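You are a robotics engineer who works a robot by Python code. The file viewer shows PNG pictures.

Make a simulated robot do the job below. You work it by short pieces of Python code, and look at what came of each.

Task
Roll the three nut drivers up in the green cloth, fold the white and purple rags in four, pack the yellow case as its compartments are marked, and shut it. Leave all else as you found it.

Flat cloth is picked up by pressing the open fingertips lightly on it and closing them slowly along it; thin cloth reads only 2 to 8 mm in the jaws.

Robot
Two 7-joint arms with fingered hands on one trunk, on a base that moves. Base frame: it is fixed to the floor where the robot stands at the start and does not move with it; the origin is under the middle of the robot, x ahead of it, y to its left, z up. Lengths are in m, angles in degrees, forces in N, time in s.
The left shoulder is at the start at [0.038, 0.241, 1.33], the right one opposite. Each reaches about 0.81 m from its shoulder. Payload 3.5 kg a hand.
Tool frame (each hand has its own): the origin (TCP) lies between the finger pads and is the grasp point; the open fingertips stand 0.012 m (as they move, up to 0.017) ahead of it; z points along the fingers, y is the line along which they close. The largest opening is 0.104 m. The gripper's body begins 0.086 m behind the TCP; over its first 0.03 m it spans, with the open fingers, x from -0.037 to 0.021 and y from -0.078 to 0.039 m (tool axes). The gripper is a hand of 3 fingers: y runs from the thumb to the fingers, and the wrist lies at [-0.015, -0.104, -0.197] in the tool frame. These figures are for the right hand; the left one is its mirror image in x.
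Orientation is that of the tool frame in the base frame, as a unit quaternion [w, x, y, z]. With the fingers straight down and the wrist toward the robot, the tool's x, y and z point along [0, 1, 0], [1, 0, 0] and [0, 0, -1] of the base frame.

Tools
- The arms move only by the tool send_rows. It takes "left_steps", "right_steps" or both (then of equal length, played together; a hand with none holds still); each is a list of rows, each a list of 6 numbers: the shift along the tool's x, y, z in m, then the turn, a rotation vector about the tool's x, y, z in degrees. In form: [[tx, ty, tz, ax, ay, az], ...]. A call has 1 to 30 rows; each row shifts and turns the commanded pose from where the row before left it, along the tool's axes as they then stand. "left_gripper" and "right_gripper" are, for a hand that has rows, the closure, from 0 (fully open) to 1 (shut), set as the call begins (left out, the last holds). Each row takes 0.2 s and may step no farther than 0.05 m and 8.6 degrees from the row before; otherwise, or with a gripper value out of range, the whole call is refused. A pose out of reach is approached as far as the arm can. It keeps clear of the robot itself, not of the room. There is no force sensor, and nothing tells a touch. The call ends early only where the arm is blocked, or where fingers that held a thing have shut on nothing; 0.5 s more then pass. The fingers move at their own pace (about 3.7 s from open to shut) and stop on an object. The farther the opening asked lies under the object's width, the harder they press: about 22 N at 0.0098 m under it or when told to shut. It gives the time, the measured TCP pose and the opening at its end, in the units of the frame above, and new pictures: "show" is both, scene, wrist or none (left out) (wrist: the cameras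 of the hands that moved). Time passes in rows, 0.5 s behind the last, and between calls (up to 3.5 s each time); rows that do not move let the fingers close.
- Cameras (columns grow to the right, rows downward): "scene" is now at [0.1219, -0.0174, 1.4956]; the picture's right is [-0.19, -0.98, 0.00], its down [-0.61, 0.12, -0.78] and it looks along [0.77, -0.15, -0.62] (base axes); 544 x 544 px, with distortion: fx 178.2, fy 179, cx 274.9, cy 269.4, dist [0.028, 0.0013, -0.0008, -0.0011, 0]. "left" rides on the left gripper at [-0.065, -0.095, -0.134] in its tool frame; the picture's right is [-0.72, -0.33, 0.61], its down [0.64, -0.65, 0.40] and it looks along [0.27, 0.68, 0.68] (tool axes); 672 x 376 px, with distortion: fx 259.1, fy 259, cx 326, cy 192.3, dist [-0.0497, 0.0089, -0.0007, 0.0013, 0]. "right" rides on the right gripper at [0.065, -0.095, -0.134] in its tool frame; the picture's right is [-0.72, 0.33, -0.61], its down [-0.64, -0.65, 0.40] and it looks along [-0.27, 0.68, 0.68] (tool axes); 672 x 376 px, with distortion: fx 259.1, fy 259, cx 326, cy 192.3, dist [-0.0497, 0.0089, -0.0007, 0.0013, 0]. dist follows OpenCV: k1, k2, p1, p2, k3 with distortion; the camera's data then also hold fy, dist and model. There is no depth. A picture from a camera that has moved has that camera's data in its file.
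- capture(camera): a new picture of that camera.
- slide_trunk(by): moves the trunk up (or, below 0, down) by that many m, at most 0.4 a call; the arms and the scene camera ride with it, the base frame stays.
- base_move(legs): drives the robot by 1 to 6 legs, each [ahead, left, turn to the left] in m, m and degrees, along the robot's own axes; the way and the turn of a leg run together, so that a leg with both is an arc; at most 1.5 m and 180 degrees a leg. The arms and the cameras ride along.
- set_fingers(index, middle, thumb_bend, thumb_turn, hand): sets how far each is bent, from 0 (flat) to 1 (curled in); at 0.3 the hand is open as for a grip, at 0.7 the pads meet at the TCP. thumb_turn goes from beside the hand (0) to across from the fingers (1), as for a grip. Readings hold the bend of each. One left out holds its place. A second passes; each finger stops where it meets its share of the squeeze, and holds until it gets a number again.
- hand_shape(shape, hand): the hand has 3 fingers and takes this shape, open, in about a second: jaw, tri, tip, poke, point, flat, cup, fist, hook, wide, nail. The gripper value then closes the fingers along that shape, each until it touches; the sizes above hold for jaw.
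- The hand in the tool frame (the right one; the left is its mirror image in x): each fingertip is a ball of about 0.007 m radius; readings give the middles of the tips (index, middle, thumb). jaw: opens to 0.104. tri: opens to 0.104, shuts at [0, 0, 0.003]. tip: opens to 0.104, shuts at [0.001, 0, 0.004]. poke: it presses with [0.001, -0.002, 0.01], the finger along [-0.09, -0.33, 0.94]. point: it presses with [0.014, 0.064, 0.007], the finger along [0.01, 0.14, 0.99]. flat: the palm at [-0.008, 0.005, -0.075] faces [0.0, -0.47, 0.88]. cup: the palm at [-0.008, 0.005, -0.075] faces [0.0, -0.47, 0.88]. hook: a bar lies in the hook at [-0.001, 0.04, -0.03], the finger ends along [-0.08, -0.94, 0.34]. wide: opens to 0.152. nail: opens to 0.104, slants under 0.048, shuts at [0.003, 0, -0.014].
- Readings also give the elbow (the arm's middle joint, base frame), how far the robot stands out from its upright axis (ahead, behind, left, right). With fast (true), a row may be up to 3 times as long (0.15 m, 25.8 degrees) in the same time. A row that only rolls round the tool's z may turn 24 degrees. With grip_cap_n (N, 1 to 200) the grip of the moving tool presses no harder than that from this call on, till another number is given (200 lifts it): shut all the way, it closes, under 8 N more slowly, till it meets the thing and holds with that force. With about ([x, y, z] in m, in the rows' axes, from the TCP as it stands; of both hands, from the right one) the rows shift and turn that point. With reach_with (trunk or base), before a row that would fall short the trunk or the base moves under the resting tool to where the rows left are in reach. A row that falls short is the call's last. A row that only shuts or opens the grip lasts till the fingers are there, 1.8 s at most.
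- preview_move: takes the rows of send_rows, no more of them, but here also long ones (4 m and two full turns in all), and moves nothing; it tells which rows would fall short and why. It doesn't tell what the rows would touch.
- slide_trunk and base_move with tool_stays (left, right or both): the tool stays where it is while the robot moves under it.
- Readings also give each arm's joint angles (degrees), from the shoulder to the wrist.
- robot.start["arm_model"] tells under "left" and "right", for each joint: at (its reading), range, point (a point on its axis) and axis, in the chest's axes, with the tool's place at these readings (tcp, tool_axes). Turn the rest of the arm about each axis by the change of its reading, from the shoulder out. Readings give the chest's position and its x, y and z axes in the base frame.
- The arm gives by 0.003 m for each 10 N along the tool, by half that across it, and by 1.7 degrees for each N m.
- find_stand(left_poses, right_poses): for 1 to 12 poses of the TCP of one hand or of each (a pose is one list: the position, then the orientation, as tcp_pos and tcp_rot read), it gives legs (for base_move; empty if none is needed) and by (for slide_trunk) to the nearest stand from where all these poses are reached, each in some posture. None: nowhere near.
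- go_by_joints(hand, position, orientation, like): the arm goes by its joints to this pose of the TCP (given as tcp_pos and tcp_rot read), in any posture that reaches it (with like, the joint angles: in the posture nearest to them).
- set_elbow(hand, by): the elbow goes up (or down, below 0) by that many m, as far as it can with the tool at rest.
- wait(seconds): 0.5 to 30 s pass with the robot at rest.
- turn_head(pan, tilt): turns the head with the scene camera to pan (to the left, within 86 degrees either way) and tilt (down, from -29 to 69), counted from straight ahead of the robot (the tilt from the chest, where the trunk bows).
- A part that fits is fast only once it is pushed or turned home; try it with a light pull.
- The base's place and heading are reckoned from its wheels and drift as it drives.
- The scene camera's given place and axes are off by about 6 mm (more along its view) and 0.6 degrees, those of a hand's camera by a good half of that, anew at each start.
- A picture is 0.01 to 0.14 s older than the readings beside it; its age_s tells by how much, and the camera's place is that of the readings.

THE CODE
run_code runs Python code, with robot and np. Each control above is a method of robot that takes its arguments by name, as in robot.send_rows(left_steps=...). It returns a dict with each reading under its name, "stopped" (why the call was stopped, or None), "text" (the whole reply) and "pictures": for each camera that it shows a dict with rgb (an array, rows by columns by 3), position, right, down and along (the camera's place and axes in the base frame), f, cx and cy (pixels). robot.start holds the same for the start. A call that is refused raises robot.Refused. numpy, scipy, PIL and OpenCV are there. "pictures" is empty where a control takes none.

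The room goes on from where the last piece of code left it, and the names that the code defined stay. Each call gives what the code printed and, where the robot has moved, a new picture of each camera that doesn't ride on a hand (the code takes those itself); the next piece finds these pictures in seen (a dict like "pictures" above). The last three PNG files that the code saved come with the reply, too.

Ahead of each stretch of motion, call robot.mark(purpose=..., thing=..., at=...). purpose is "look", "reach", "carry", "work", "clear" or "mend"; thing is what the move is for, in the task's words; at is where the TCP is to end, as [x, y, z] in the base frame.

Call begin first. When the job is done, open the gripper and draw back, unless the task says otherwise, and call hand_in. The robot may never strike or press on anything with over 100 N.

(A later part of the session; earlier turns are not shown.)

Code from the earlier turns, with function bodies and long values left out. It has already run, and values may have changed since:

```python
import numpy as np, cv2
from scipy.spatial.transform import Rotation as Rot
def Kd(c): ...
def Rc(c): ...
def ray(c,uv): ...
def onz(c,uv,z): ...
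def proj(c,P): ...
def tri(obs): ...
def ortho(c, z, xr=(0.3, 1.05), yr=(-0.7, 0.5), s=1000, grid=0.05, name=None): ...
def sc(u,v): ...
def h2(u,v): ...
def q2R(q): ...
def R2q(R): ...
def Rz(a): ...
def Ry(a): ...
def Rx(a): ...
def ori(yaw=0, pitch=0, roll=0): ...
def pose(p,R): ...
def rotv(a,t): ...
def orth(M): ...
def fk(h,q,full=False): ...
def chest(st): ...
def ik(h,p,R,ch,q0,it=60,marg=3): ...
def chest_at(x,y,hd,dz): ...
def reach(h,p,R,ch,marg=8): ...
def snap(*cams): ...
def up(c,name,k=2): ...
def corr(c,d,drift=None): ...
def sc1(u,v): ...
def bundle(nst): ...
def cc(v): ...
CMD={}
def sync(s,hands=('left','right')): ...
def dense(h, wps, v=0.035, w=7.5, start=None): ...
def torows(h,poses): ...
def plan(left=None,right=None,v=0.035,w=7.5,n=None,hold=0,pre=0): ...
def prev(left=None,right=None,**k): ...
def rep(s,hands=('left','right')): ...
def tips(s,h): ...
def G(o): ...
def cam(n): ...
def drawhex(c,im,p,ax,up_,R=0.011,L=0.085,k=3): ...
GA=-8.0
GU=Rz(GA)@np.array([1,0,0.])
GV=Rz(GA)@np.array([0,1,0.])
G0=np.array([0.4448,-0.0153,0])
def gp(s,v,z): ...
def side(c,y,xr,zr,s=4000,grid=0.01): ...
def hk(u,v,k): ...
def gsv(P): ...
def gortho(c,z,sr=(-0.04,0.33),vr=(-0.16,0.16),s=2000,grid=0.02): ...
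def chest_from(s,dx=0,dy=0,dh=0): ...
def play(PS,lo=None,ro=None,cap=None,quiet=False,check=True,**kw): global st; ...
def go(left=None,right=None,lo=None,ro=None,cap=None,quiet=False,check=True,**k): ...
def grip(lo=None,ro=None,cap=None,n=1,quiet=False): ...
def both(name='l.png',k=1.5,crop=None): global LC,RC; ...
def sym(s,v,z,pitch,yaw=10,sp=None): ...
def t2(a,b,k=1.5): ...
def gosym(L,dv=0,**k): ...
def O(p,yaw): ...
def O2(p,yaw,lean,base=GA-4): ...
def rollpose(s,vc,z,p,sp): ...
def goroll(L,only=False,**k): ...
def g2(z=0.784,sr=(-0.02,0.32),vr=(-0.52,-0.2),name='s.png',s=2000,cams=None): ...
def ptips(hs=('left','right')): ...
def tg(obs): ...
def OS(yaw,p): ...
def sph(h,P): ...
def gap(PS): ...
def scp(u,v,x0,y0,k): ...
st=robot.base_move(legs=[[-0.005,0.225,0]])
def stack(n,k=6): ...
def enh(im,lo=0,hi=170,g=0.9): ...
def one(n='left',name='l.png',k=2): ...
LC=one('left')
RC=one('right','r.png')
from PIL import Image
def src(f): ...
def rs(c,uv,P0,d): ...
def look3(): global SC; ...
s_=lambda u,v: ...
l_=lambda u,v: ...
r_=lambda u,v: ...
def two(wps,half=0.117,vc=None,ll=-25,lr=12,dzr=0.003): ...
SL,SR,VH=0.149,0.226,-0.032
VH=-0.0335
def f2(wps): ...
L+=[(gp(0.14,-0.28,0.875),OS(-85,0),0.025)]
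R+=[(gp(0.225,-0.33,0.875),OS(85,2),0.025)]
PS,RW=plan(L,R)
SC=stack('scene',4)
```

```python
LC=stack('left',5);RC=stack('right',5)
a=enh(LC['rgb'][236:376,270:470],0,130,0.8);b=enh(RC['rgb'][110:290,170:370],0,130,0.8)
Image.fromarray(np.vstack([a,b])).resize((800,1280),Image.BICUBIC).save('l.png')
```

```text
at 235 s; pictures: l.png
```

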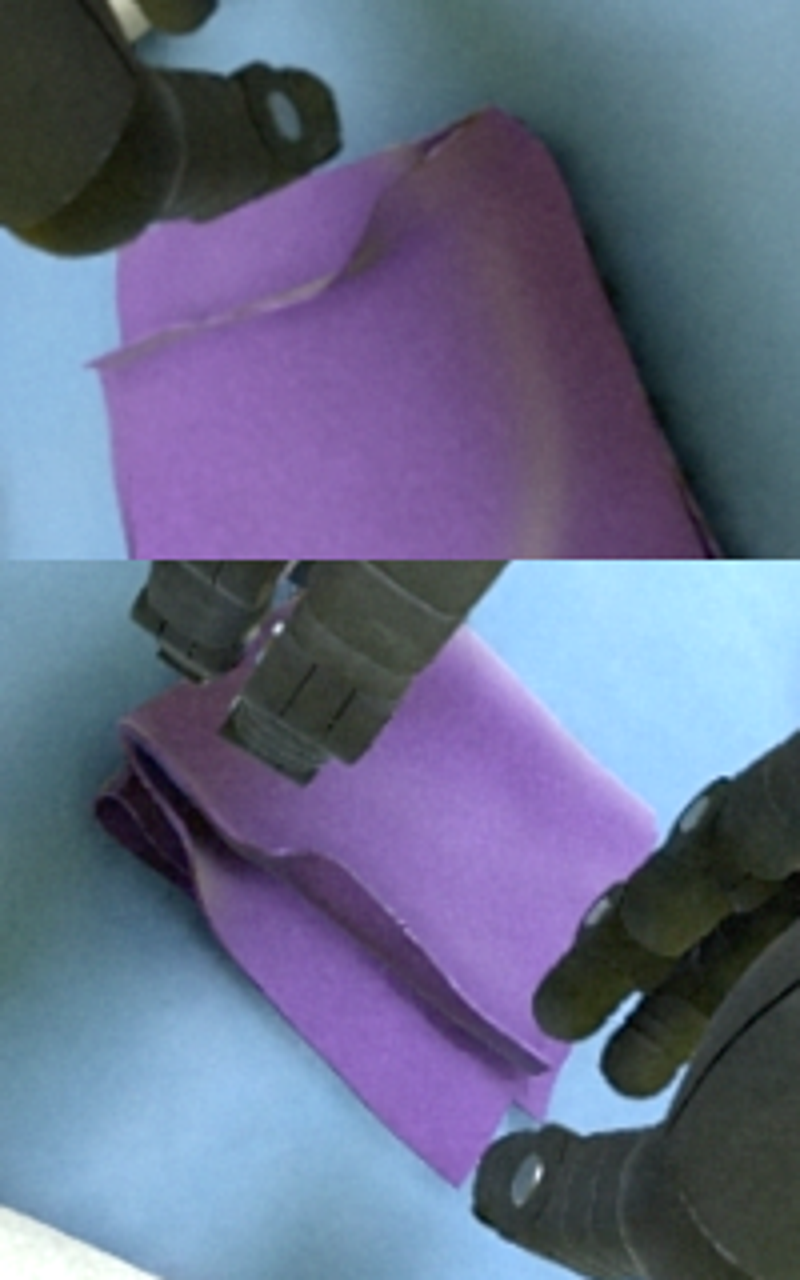

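```python
def R2q(R):
    q=Rot.from_matrix(R).as_quat();return [float(q[3]),float(q[0]),float(q[1]),float(q[2])]
def pose(p,R):return [float(x) for x in p]+R2q(R)
HS,HZ=0.562,0.868
def hp(th,r0=(0.331-HS,0.875-HZ)):
    a=np.radians(th);ds,dz=r0
    return HS+ds*np.cos(a)+dz*np.sin(a),HZ-ds*np.sin(a)+dz*np.cos(a)
lid=[pose(gp(hp(t)[0],-0.2,hp(t)[1]),OS(0,p)) for t,p in((0,55),(30,55),(60,55),(90,55),(102,55))]
print('lid R',robot.find_stand(right_poses=lid)['text'])
print('lid L',robot.find_stand(left_poses=lid)['text'])
Lp=[pose(gp(s,-0.07+0.055,z),O2(p,-6,-10,GA)) for s,z,p in((0.51,0.9,15),(0.43,0.805,-15))]
Rp=[pose(gp(s,-0.07-0.055,z),O2(p,6,10,GA)) for s,z,p in((0.51,0.9,15),(0.43,0.805,-15))]
print('roll',robot.find_stand(left_poses=Lp,right_poses=Rp)['text'])
print('rag',robot.find_stand(right_poses=[pose(gp(0.46,-0.33,0.81),OS(0,5)),pose(gp(0.2,-0.22,0.79),OS(0,0))])['text'])
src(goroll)
```

```text
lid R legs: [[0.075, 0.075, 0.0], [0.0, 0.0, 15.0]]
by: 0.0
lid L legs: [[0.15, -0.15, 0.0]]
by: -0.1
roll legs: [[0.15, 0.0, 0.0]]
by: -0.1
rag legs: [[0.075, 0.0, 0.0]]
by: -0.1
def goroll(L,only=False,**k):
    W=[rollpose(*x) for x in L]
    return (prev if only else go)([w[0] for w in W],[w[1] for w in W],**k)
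at 235 s; pictures: scene
```

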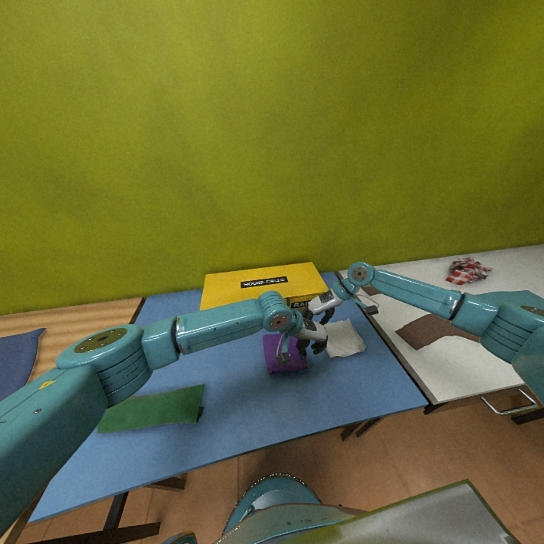

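```python
def camat(c,h,P):
    p0=np.array(st[h+'_tcp_pos']);R0=q2R(st[h+'_tcp_rot']);D=P[1]@R0.T
    o=dict(c);o['position']=P[0]+D@(np.array(c['position'])-p0)
    for k in('right','down','along'):o[k]=D@np.array(c[k])
    return o
L214=camat(LC,'left',(gp(0.05,-0.023,0.855),O2(-17,0,-25,GA)));R214=camat(RC,'right',(gp(0.05,-0.257,0.858),O2(-17,0,12,GA)))
L223=camat(LC,'left',(gp(0.149,-0.032,0.808),OS(-90,1)));L229=camat(LC,'left',(gp(0.1495,-0.075,0.85),OS(-90,-3)))
k_=lambda u,v:hk(u,v,1.5)
for a in((592,523),(745,508)):
    for b in((208,985),(308,1113)):
        print(a,b,end=' ');tg([(L214,k_(*a)),(R214,k_(b[0],b[1]-564))])
def plane(c,a,b):
    o,v1=ray(c,k_(*a));_,v2=ray(c,k_(*b));n=np.cross(v1,v2);n/=np.linalg.norm(n);return n,n@o
def line(pls,zs=(0.3,0.5,0.7,0.78,0.9)):
    for z in zs:
        A=np.array([p[0][:2] for p in pls]);b=np.array([p[1]-p[0][2]*z for p in pls]);x,res,_,_=np.linalg.lstsq(A,b,rcond=None);print(z,gsv(np.r_[x,z]).round(3),res.round(5),end=' | ')
    print()
line([plane(L214,(592,523),(1008,562)),plane(R214,(208,985-564),(0,995-564))])
line([plane(L214,(592,523),(1008,562)),plane(R214,(208,985-564),(80,1128-564))])
line([plane(L214,(745,508),(1008,527)),plane(R214,(208,985-564),(0,995-564))])
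line([plane(L214,(745,508),(1008,527)),plane(R214,(208,985-564),(80,1128-564))])
print('base',gsv(np.array([0.1738,-0.1084,0])))
for uv in((875,90),(898,0)):
    o,v=ray(L223,k_(*uv));
    for vv in(-0.13,):
        t=(vv-gsv(o)[1])/(v@GV);P=o+v*t;print('col',gsv(P).round(3),P[2].round(3))
```

```text
(592, 523) (208, 985) [-0.0942 -0.0466  0.2952] [0.0024, 0.0024]
(592, 523) (308, 1113) [ 0.1431 -0.0832  1.743 ] [0.0882, 0.0882]
(745, 508) (208, 985) [-0.0566 -0.1389  0.6957] [0.018, 0.018]
(745, 508) (308, 1113) [-0.182  -0.2849  0.2604] [0.0024, 0.0024]
0.3 [-0.094 -0.043] [] | 0.5 [-0.083 -0.068] [] | 0.7 [-0.071 -0.092] [] | 0.78 [-0.067 -0.102] [] | 0.9 [-0.06  -0.117] [] | 
0.3 [-0.097 -0.047] [] | 0.5 [-0.097 -0.094] [] | 0.7 [-0.097 -0.14 ] [] | 0.78 [-0.097 -0.158] [] | 0.9 [-0.097 -0.186] [] | 
0.3 [-0.07  -0.081] [] | 0.5 [-0.065 -0.095] [] | 0.7 [-0.06 -0.11] [] | 0.78 [-0.058 -0.115] [] | 0.9 [-0.055 -0.124] [] | 
0.3 [-0.054 -0.05 ] [] | 0.5 [-0.066 -0.096] [] | 0.7 [-0.077 -0.141] [] | 0.78 [-0.081 -0.159] [] | 0.9 [-0.088 -0.187] [] | 
base [-0.2554 -0.1299]
col [-0.14 -0.13] 0.642
col [-0.151 -0.13 ] 0.704
at 235 s; pictures: none, as the robot has not moved
```

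```python
A=gp(-0.0942,-0.0466,0.2952);B=gp(-0.182,-0.2849,0.2604)
PL={'223a':plane(L223,(735,0),(760,92)),'223b':plane(L223,(800,0),(838,115)),'223c':plane(L223,(818,0),(807,108)),
    '229a':plane(L229,(768,0),(786,153)),'229c':plane(L229,(857,0),(815,165)),'229b':plane(L229,(855,0),(880,195)),
    'La1':plane(L214,(592,523),(1008,562)),'La2':plane(L214,(592,523),(592,562)),'Lb1':plane(L214,(745,508),(1008,527)),'Lb2':plane(L214,(745,508),(840,562)),
    'Ra1':plane(R214,(208,421),(0,431)),'Ra2':plane(R214,(208,421),(80,564))}
for k,(n,d) in PL.items():print(k,round(n@A-d,3),round(n@B-d,3))
SC=stack('scene',6)
Image.fromarray(enh(SC['rgb'][400:544,160:480],0,140,0.7)).resize((1280,576),Image.BICUBIC).save('s.png')
```

```text
223a -0.064 -0.002
223b 0.018 0.09
223c -0.113 0.002
229a -0.089 -0.004
229c -0.136 0.003
229b 0.007 0.107
La1 -0.002 -0.041
La2 0.001 -0.246
Lb1 0.037 0.002
Lb2 0.14 0.001
Ra1 -0.002 -0.205
Ra2 -0.0 -0.246
at 235 s; pictures: s.png
```

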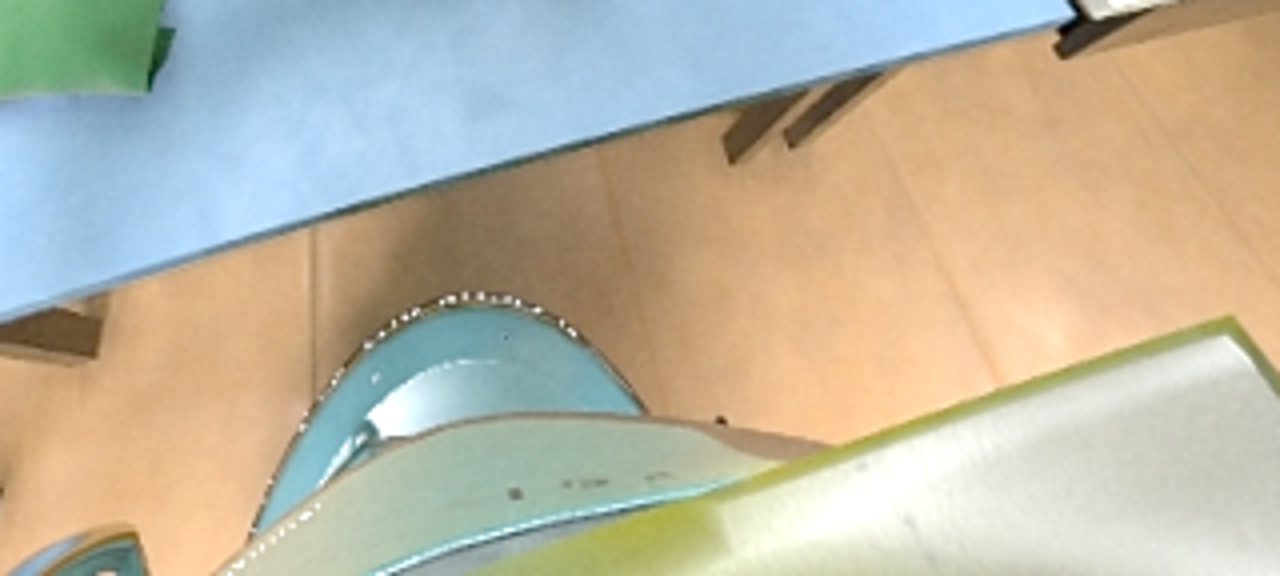

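```python
for ks in(('Lb1','223c','229c'),('Lb1','223a','229a'),('Lb2','223a','229a'),('Lb2','223c','229c'),('La1','Ra1','229b'),('La1','Ra2','229b'),('La2','Ra1','229b'),('La2','Ra2','229b')):
    print(ks);line([PL[k] for k in ks],(0.3,0.6,0.78))
```

```text
('Lb1', '223c', '229c')
0.3 [-0.166 -0.263] [0.] | 0.6 [-0.098 -0.165] [0.0001] | 0.78 [-0.057 -0.106] [0.0003] | 
('Lb1', '223a', '229a')
0.3 [-0.179 -0.287] [0.] | 0.6 [-0.14  -0.249] [0.] | 0.78 [-0.117 -0.226] [0.] | 
('Lb2', '223a', '229a')
0.3 [-0.166 -0.269] [0.] | 0.6 [-0.069 -0.151] [0.0001] | 0.78 [-0.01  -0.081] [0.0002] | 
('Lb2', '223c', '229c')
0.3 [-0.188 -0.282] [0.] | 0.6 [-0.192 -0.237] [0.] | 0.78 [-0.194 -0.21 ] [0.] | 
('La1', 'Ra1', '229b')
0.3 [-0.095 -0.041] [0.] | 0.6 [-0.077 -0.081] [0.] | 0.78 [-0.066 -0.105] [0.] | 
('La1', 'Ra2', '229b')
0.3 [-0.099 -0.046] [0.] | 0.6 [-0.1   -0.115] [0.] | 0.78 [-0.101 -0.156] [0.0001] | 
('La2', 'Ra1', '229b')
0.3 [-0.098 -0.042] [0.] | 0.6 [-0.067 -0.055] [0.001] | 0.78 [-0.049 -0.063] [0.0029] | 
('La2', 'Ra2', '229b')
0.3 [-0.101 -0.045] [0.] | 0.6 [-0.049 -0.078] [0.0031] | 0.78 [-0.018 -0.097] [0.0076] |
at 235 s; pictures: none, as the robot has not moved
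```

```python
L=[(gp(0.17,-0.10,0.95),OS(-55,15),0.035),(gp(0.23,0.06,1.03),OS(-25,30),0.035)]
R=[(gp(0.235,-0.30,0.94),OS(45,20),0.03),(gp(0.255,-0.21,1.0),OS(1,50),0.03)]
PS,RW=plan(L,R);print(len(RW['left']),gap(PS))
print(robot.preview_move(left_steps=RW['left'],right_steps=RW['right'])['text'])
robot.mark(purpose="reach",thing="yellow case",at=list(map(float,gp(0.33,-0.2,0.875))))
play(PS,lo=0.04,ro=0.035)
st=robot.slide_trunk(by=-0.08);sync(st);rep(st);print(st['chest position'],st['chest axes'],st['trunk travel left (down, up)'])
for h in CMD:print(h,gsv(CMD[h][0]).round(3),CMD[h][0][2])
both()
```

```text
13 [0.035 0.042 0.056 0.073 0.092 0.113 0.131 0.149 0.165 0.18  0.193 0.201 0.186]
every row is in reach
left fingertips at the last pose, as now bent (base frame): [[0.692, -0.002, 1.035], [0.701, 0.012, 1.035], [0.671, 0.019, 1.019]]
right fingertips at the last pose, as now bent (base frame): [[0.683, -0.255, 1.011], [0.68, -0.272, 1.01], [0.66, -0.258, 0.985]]
t 239.1 stopped: None chest [0.2132, -0.1075, 1.2231]
left [0.6821, 0.0114, 1.0299] err mm [ 1.2 -0.7 -0.1] deg [0.1 0.3 0.1] open 0.0391 q [53.2, 64.6, -57.6, 133.6, 23.0, -45.9, 54.9]
right [0.6683, -0.2589, 0.9999] err mm [ 0.2 -0.2 -0.1] deg [-0.3  0.2 -0.1] open 0.0319 q [21.0, 21.9, -48.4, 125.9, -45.0, -66.1, 59.1]
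t 240.7 stopped: None chest [0.2378, -0.1103, 1.143]
left [0.6819, 0.0113, 0.9507] err mm [0. 0. 0.] deg [0. 0. 0.] open 0.0391 q [35.1, 58.4, -33.0, 138.9, 27.2, -52.9, 41.8]
right [0.6681, -0.259, 0.9207] err mm [0. 0. 0.] deg [0. 0. 0.] open 0.0319 q [2.0, -1.9, -28.1, 130.3, -44.0, -43.1, 30.0]
[0.2378, -0.1103, 1.143] [[0.9772, -0.1071, -0.1833], [0.109, 0.994, 0.0001], [0.1822, -0.02, 0.9831]] [-0.237, 0.517]
left [0.231 0.059] 0.9507
right [ 0.255 -0.21 ] 0.9207
at 241 s; pictures: scene, l.png
```

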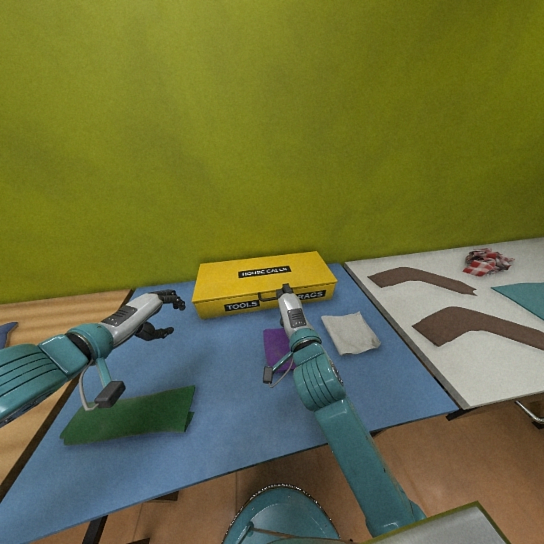

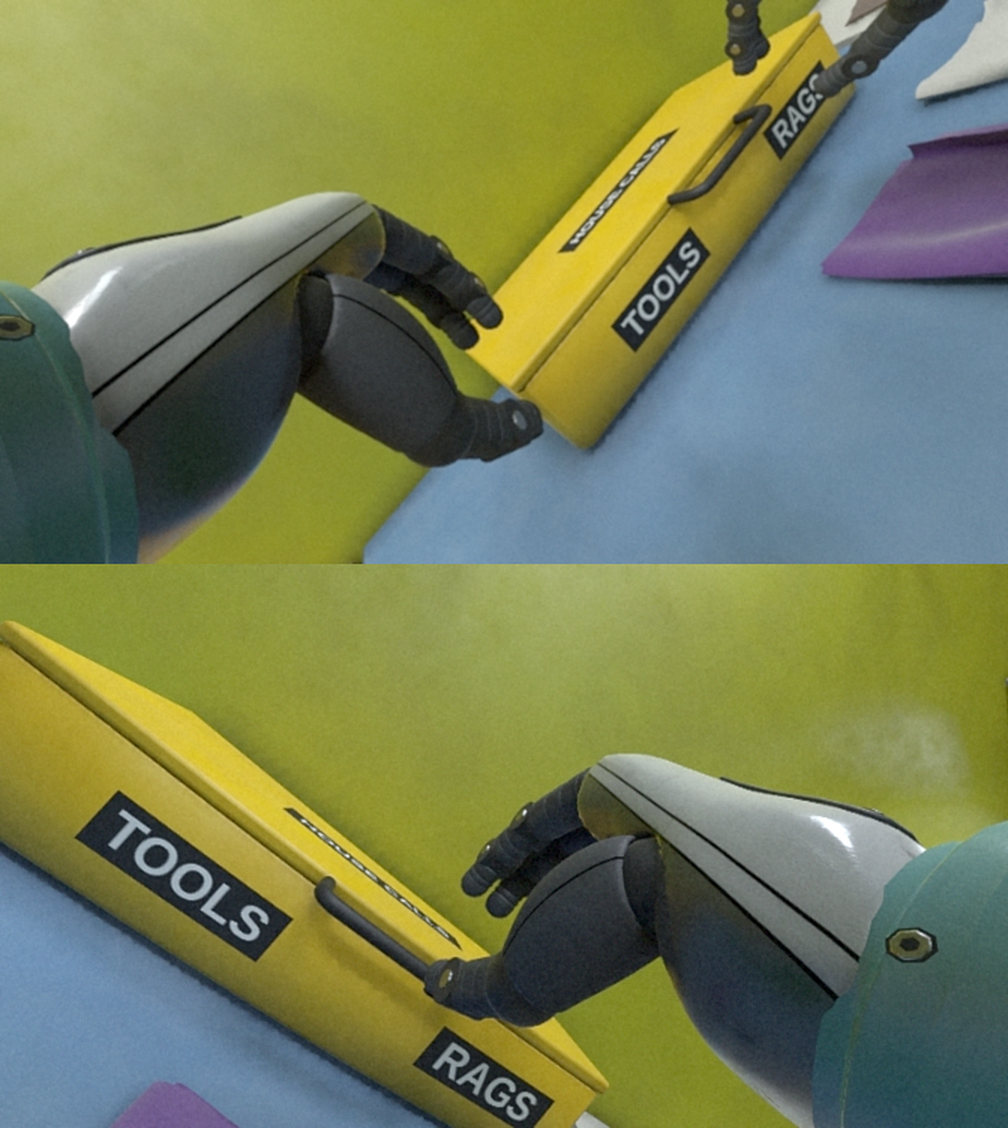

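```python
LC=stack('left',5);RC=stack('right',5);SC=stack('scene',5)
Image.fromarray(enh(LC['rgb'][0:310,290:590],0,200,0.8)).resize((1050,1085),Image.BICUBIC).save('l.png')
Image.fromarray(enh(RC['rgb'][20:376,0:430],0,170,0.8)).resize((1290,1068),Image.BICUBIC).save('r.png')
Image.fromarray(enh(SC['rgb'][240:330,180:350],0,220,0.9)).resize((1360,720),Image.BICUBIC).save('s.png')
```

```text
at 241 s; pictures: l.png, r.png, s.png
```

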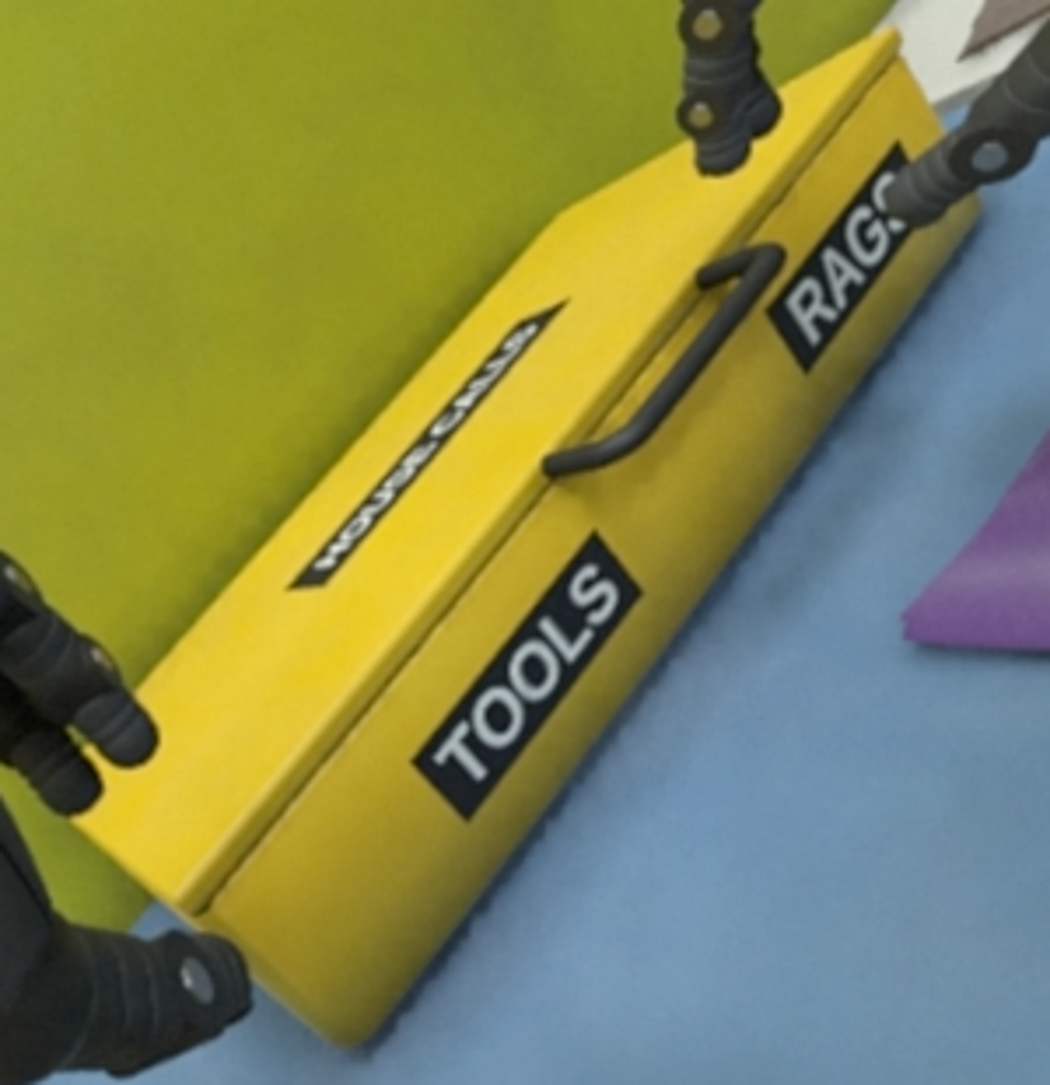

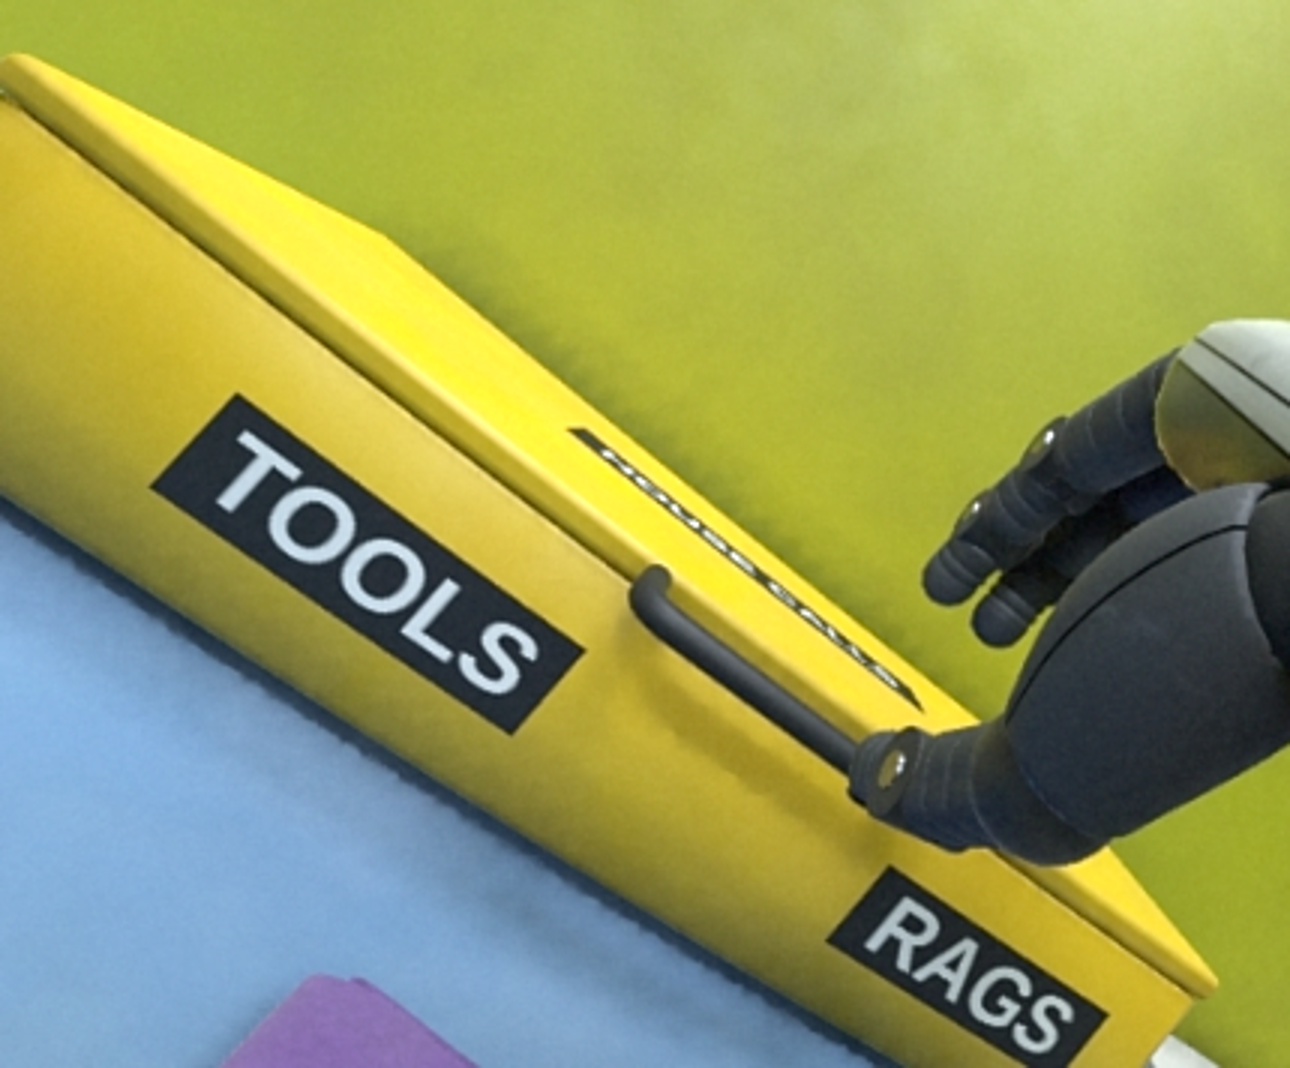

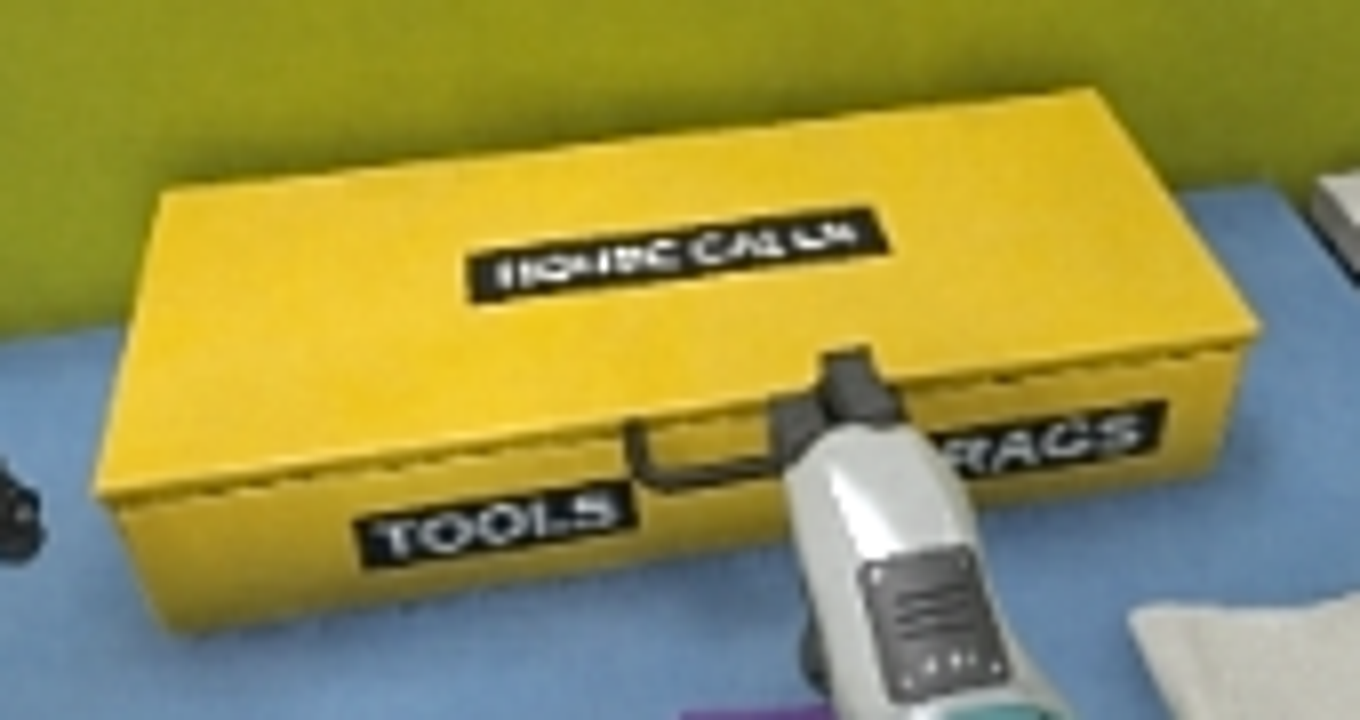

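```python
l_=lambda u,v:(LC,scp(u,v,290,0,3.5)); r_=lambda u,v:(RC,scp(u,v,0,20,3)); s_=lambda u,v:(SC,scp(u,v,180,240,8))
for nm,o in(('FL top',[l_(178,893),r_(17,54),s_(95,490)]),('FR top',[l_(890,28),r_(1218,980),s_(1260,320)]),('BL',[r_(388,237),s_(162,190)]),('BR',[l_(560,213),s_(1093,87)]),
    ('TOOLS tl',[l_(412,763),r_(237,393),s_(352,520)]),('TOOLS br',[l_(642,592),r_(513,737),s_(638,528)]),('RAGS tl',[l_(766,313),r_(890,865)]),('RAGS tr',[l_(899,140),r_(1110,1014),s_(1168,398)]),
    ('post L',[l_(551,465),r_(657,577),s_(634,427)]),('bend L',[l_(640,428),r_(655,612),s_(662,482)]),('HC fl',[l_(287,589),r_(567,430),s_(470,304)]),('bodyFL bot',[l_(350,1048),s_(178,636)]),('bodyFL top',[l_(200,918),r_(3,92)])):
    print(nm,end=' ');tg(o)
def pl(c,a,b):
    o,v1=ray(c,a);_,v2=ray(c,b);n=np.cross(v1,v2);n/=np.linalg.norm(n);return n,n@o
bars=[pl(LC,l_(655,410)[1],l_(755,283)[1]),pl(RC,r_(680,630)[1],r_(840,752)[1]),pl(SC,s_(680,480)[1],s_(770,469)[1])]
for vv in(-0.17,-0.2,-0.23):
    A_=np.array([[n@GU,n[2]] for n,d in bars]);b_=np.array([d-n@gp(0,vv,0) for n,d in bars]);print(vv,np.linalg.lstsq(A_,b_,rcond=None)[:2])
P=onz(LC,l_(768,258)[1],0.877);print(gsv(P));P=onz(LC,l_(706,279)[1],0.877);print(gsv(P))
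```

```text
FL top [0.3491 0.0602 0.8824] [0.0009, 0.0011, 0.0004]
FR top [ 0.3615 -0.4349  0.8831] [0.0014, 0.0009, 0.0006]
BL [0.5535 0.0646 0.8825] [0.0012, 0.0012]
BR [ 0.5595 -0.4295  0.8836] [0.0007, 0.0007]
TOOLS tl [ 0.3489 -0.0307  0.8463] [0.0004, 0.0004, 0.0007]
TOOLS br [ 0.3533 -0.1499  0.8111] [0.0002, 0.0003, 0.0002]
RAGS tl [ 0.3525 -0.2766  0.8471] [0.0007, 0.0007]
RAGS tr [ 0.3553 -0.3955  0.8475] [0.001, 0.0008, 0.0005]
post L [ 0.3506 -0.1509  0.8785] [0.0005, 0.0007, 0.0011]
bend L [ 0.315  -0.1581  0.8799] [0.0009, 0.0025, 0.0019]
HC fl [ 0.4457 -0.0822  0.8837] [0.0095, 0.0024, 0.0074]
bodyFL bot [0.359  0.0577 0.7798] [0.0032, 0.0032]
bodyFL top [0.3529 0.0606 0.8698] [0.0008, 0.0008]
-0.17 (array([0.3171, 0.8786]), array([0.]))
-0.2 (array([0.3167, 0.8788]), array([0.]))
-0.23 (array([0.3163, 0.879 ]), array([0.]))
[ 0.3253 -0.2587]
[ 0.3533 -0.2613]
at 241 s; pictures: none, as the robot has not moved
```

```python
for uv in((1265,183),(5,342)):print('table back',gsv(onz(SC,s_(*uv)[1],0.783)))
print('elbows',gsv(np.array(st['right_elbow'])),st['right_elbow'][2],gsv(np.array(st['left_elbow'])),st['left_elbow'][2])
HS,HZ=0.557,0.873;HV=-0.21
def hp(th,r0=(0.317-HS,0.879-HZ)):
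    a=np.radians(th);ds,dz=r0
    return HS+ds*np.cos(a)+dz*np.sin(a),HZ-ds*np.sin(a)+dz*np.cos(a)
def lidwp(th,p,yaw=1,sp=0.022):
    s,z=hp(th);return (gp(s,HV+(s-0.317)*0.014,z),OS(yaw,p),sp)
ch=chest(st)
q=st['right_joint angles']
for th,p in((0,48),(20,50),(40,50),(60,50),(80,50),(90,50),(100,50),(105,50)):
    w=lidwp(th,p);q,e=ik('right',w[0],w[1],ch,q);_,_,P_,_=fk('right',q,True);E=ch[0]+ch[1]@P_[3];print(th,np.round(hp(th),3),q.round(0),round(e,4),gsv(E).round(2),E[2].round(2))
prev(right=[lidwp(0,48)]+[lidwp(t,50,sp=0.03) for t in range(10,101,10)])
```

```text
table back [ 0.5851 -0.5655]
table back [0.5684 0.174 ]
elbows [-0.1853 -0.3398] 0.838 [-0.0942  0.3698] 0.994
0 [0.317 0.879] [ 10.  -3. -23. 115. -42. -38.  34.] 0.0 [-0.14 -0.33] 0.84
20 [0.334 0.961] [ 20.  -3. -24. 121. -34. -50.  26.] 0.0 [-0.09 -0.33] 0.85
40 [0.377 1.032] [ 36.  -5. -22. 116. -26. -59.  21.] 0.0 [-0.01 -0.32] 0.88
60 [0.442 1.084] [ 51.  -6. -18. 101. -21. -59.  19.] 0.0 [ 0.05 -0.31] 0.93
80 [0.521 1.11 ] [ 66.  -7. -15.  78. -19. -49.  22.] 0.0 [ 0.09 -0.31] 0.99
90 [0.563 1.113] [ 73.  -8. -13.  61. -20. -41.  25.] 0.0 [ 0.11 -0.31] 1.03
100 [0.605 1.108] [ 84.  -9. -11.  37. -27. -28.  33.] 0.0 [ 0.13 -0.3 ] 1.08
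105 [0.625 1.103] [ 96. -11. -11.  11. -45. -17.  54.] 0.0054 [ 0.13 -0.29] 1.14
18 rows: every row is in reach
right fingertips at the last pose, as now bent (base frame): [[1.035, -0.302, 1.124], [1.033, -0.319, 1.124], [1.001, -0.303, 1.086]]
at 241 s; pictures: scene
```

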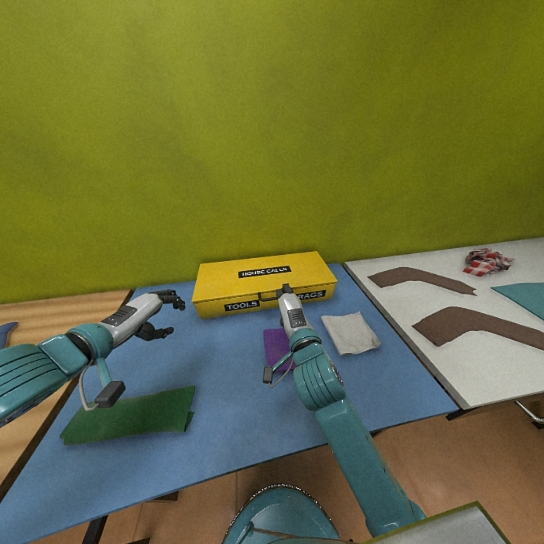

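```python
LC=stack('left',10);RC=stack('right',10);SC=stack('scene',10)
def wall(c,s,vr=(-0.45,0.15),zr=(0.96,1.3),k=400):
    W=int((vr[1]-vr[0])*k);H=int((zr[1]-zr[0])*k)
    V,Z=np.meshgrid(vr[1]-(np.arange(W)+.5)/k,zr[1]-(np.arange(H)+.5)/k)
    P=G0+(s-0.018*(V.reshape(-1,1)+0.2))*GU+V.reshape(-1,1)*GV+Z.reshape(-1,1)*np.array([0,0,1.])
    uv=proj(c,P).astype(np.float32)
    o=cv2.remap(np.ascontiguousarray(c['rgb']),uv[:,0].reshape(H,W),uv[:,1].reshape(H,W),cv2.INTER_LINEAR).astype(np.float32)
    m=((o[...,1]>o[...,2]*1.6)&(o[...,1]>30)&(o[...,0]<o[...,1]*1.05)).astype(np.uint8);m=cv2.erode(m,np.ones((9,9),np.uint8)).astype(np.float32)
    g=np.log(o[...,1]+o[...,0]+1)*m
    b=lambda x,sg:cv2.GaussianBlur(x,(0,0),sg)
    return (b(g,2)/(b(m,2)+1e-6)-b(g,8)/(b(m,8)+1e-6))*m,cv2.erode(m,np.ones((13,13),np.uint8))
for s in np.arange(0.56,0.76,0.01):
    W_=[wall(c,s) for c in(LC,RC,SC)];o=[]
    for i,j in((0,1),(0,2),(1,2)):
        m=(W_[i][1]*W_[j][1])>0;o.append(np.corrcoef(W_[i][0][m],W_[j][0][m])[0,1].round(2) if m.sum()>300 else None)
    print(round(s,2),o)
```

```text
0.56 [np.float64(0.65), np.float64(0.54), np.float64(0.45)]
0.57 [np.float64(0.78), np.float64(0.76), np.float64(0.69)]
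0.58 [np.float64(0.83), np.float64(0.89), np.float64(0.8)]
0.59 [np.float64(0.76), np.float64(0.84), np.float64(0.74)]
0.6 [np.float64(0.63), np.float64(0.65), np.float64(0.55)]
0.61 [np.float64(0.45), np.float64(0.41), np.float64(0.34)]
0.62 [np.float64(0.28), np.float64(0.24), np.float64(0.18)]
0.63 [np.float64(0.14), np.float64(0.13), np.float64(0.11)]
0.64 [np.float64(0.04), np.float64(0.07), np.float64(0.08)]
0.65 [np.float64(-0.04), np.float64(0.04), np.float64(0.09)]
0.66 [np.float64(-0.09), np.float64(0.03), np.float64(0.11)]
0.67 [np.float64(-0.11), np.float64(0.02), np.float64(0.13)]
0.68 [np.float64(-0.09), np.float64(0.01), np.float64(0.13)]
0.69 [np.float64(-0.07), np.float64(-0.01), np.float64(0.12)]
0.7 [np.float64(-0.04), np.float64(-0.02), np.float64(0.1)]
0.71 [np.float64(-0.04), np.float64(0.0), np.float64(0.07)]
0.72 [np.float64(-0.03), np.float64(0.02), np.float64(0.05)]
0.73 [np.float64(-0.02), np.float64(0.04), np.float64(0.03)]
0.74 [np.float64(0.0), np.float64(0.06), np.float64(0.03)]
0.75 [np.float64(0.02), np.float64(0.06), np.float64(0.03)]
at 241 s; pictures: none, as the robot has not moved
```

```python
robot.mark(purpose="reach",thing="yellow case",at=list(map(float,lidwp(0,42)[0])))
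st=robot.set_elbow(hand='right',by=0.10);print(st['stopped'],st['right_elbow'])
w=lidwp(0,42);zt=w[1][:,2]
go(right=[(w[0]-zt*0.03,w[1],0.02),(w[0]+zt*0.002,w[1],0.012)],ro=0.032);print(gsv(np.array(st['right_elbow'])),st['right_elbow'][2])
both();ptips(('right',))
```

```text
None [0.387, -0.519, 0.94]
t 244.1 stopped: None chest [0.238, -0.1103, 1.1431]
right [0.7312, -0.2672, 0.8772] err mm [ 0.4  0.3 -0.3] deg [ 0.2  0.2 -0.1] open 0.0303 q [53.8, 32.7, -74.9, 115.9, -27.3, -78.1, 82.6]
[ 0.0296 -0.4964] 0.949
[[0.3383, -0.203, 0.8896], [0.3386, -0.2205, 0.8896], [0.3028, -0.2099, 0.8588]]
at 244 s; pictures: scene, l.png
```

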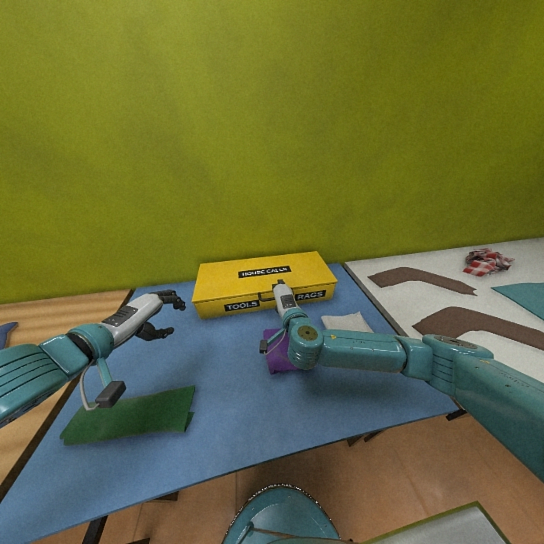

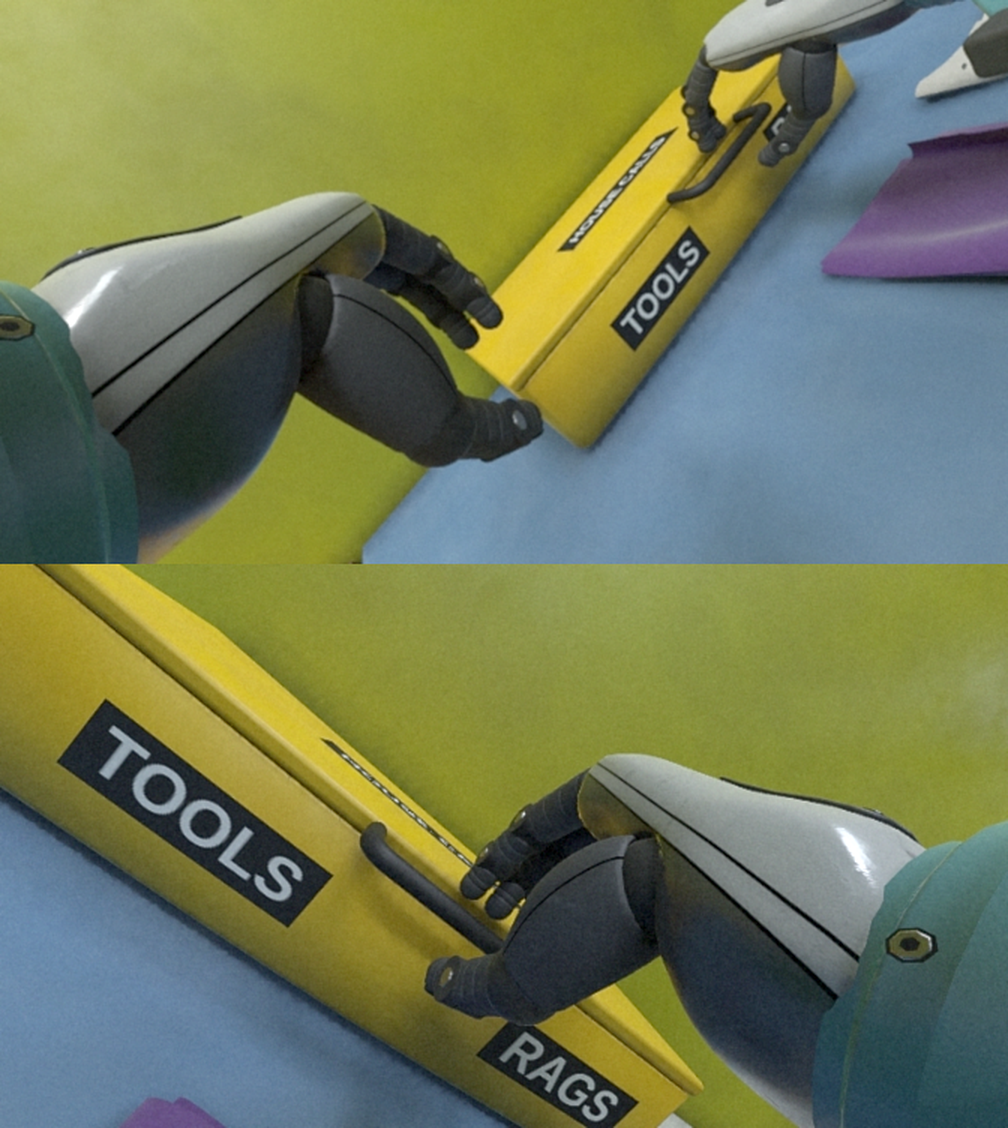

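```python
grip(ro=0,cap=12)
def lidw2(th,p,sp=0.022,d=0.002):
    w=lidwp(th,p,sp=sp);return (w[0]+w[1][:,2]*d,w[1],sp)
robot.mark(purpose="work",thing="yellow case",at=list(map(float,lidwp(88,70)[0])))
go(right=[lidw2(3,42,0.006),lidw2(9,43,0.012),lidw2(15,44,0.014)]);print(st['right_elbow'])
both();ptips(('right',))
```

```text
t 245.8 stopped: None chest [0.2383, -0.1103, 1.1431]
right [0.7327, -0.268, 0.8775] err mm [ 1.9 -0.5 -0. ] deg [ 0.2 -0.  -0.2] open 0.0038 q [53.8, 32.7, -74.8, 115.7, -27.5, -78.0, 82.8]
t 247.4 stopped: None chest [0.2382, -0.1102, 1.1428]
right [0.7411, -0.2688, 0.939] err mm [ 0.6 -0.  -0.5] deg [ 0.4  0.  -0.1] open 0.0036 q [59.4, 32.9, -71.5, 120.6, -21.4, -81.7, 77.6]
[0.423, -0.514, 0.97]
[[0.3374, -0.2034, 0.9397], [0.3383, -0.2208, 0.9421], [0.3233, -0.2097, 0.9285]]
at 247 s; pictures: scene, l.png
```

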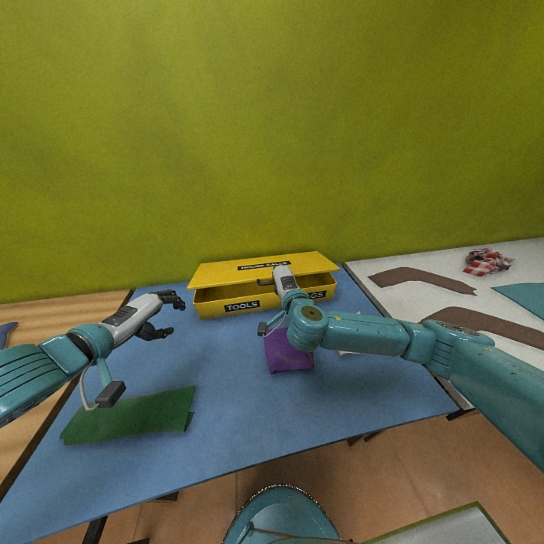

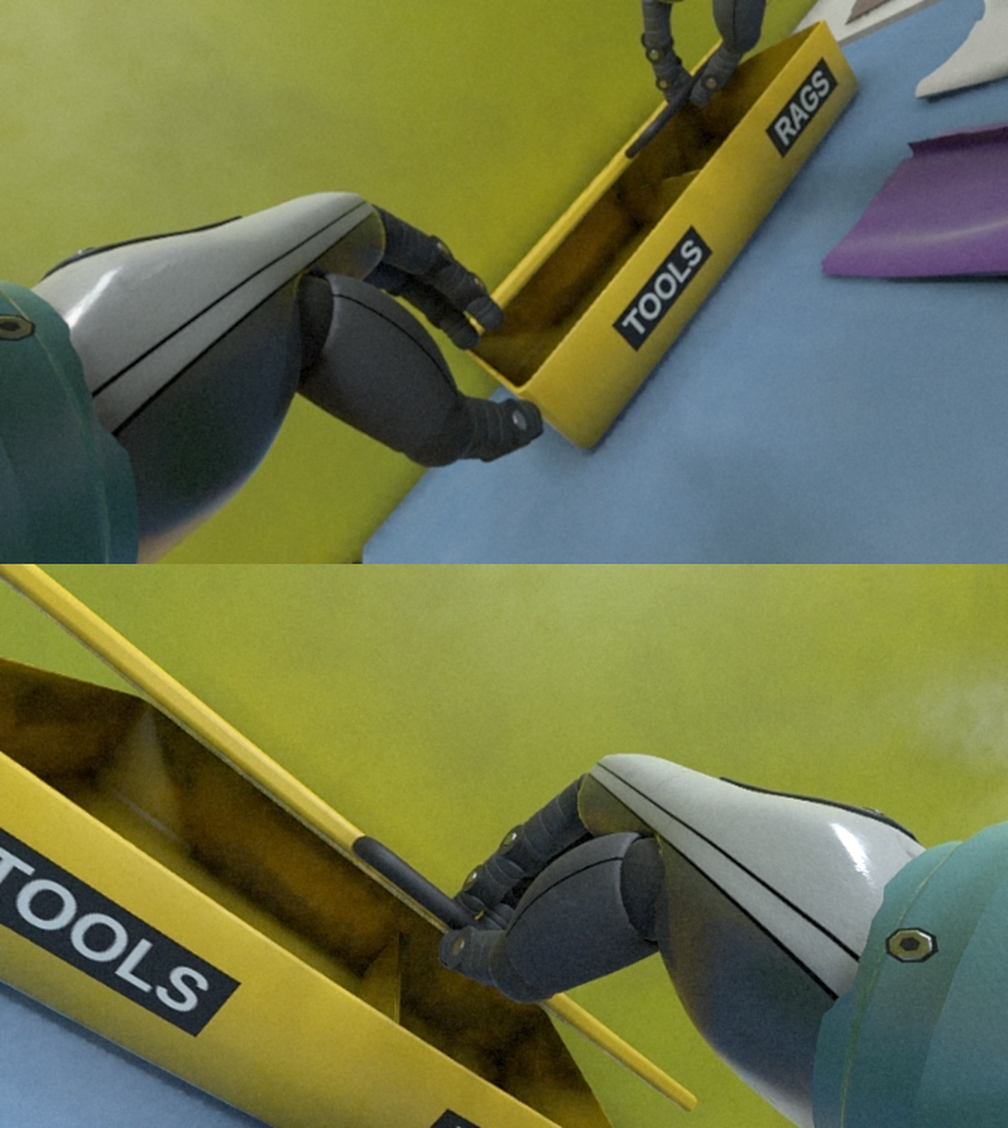

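```python
go(right=[lidw2(t,44+(t-15)*0.33,0.024) for t in range(22,79,7)]);print(st['right_elbow'])
both();ptips(('right',));SC=stack('scene',4)
Image.fromarray(enh(SC['rgb'][170:330,170:360],0,220,0.9)).resize((1140,960),Image.BICUBIC).save('s.png')
```

```text
t 250.3 stopped: None chest [0.239, -0.1102, 1.1428]
right [0.9265, -0.2924, 1.1047] err mm [ 0.8 -0.2 -3.5] deg [ 0.   0.6 -0.2] open 0.0032 q [79.4, 20.5, -64.8, 81.1, -27.2, -53.2, 82.0]
[0.497, -0.4619, 1.0451]
[[0.5202, -0.203, 1.1072], [0.5192, -0.2185, 1.1089], [0.514, -0.2063, 1.0968]]
at 250 s; pictures: scene, l.png, s.png
```

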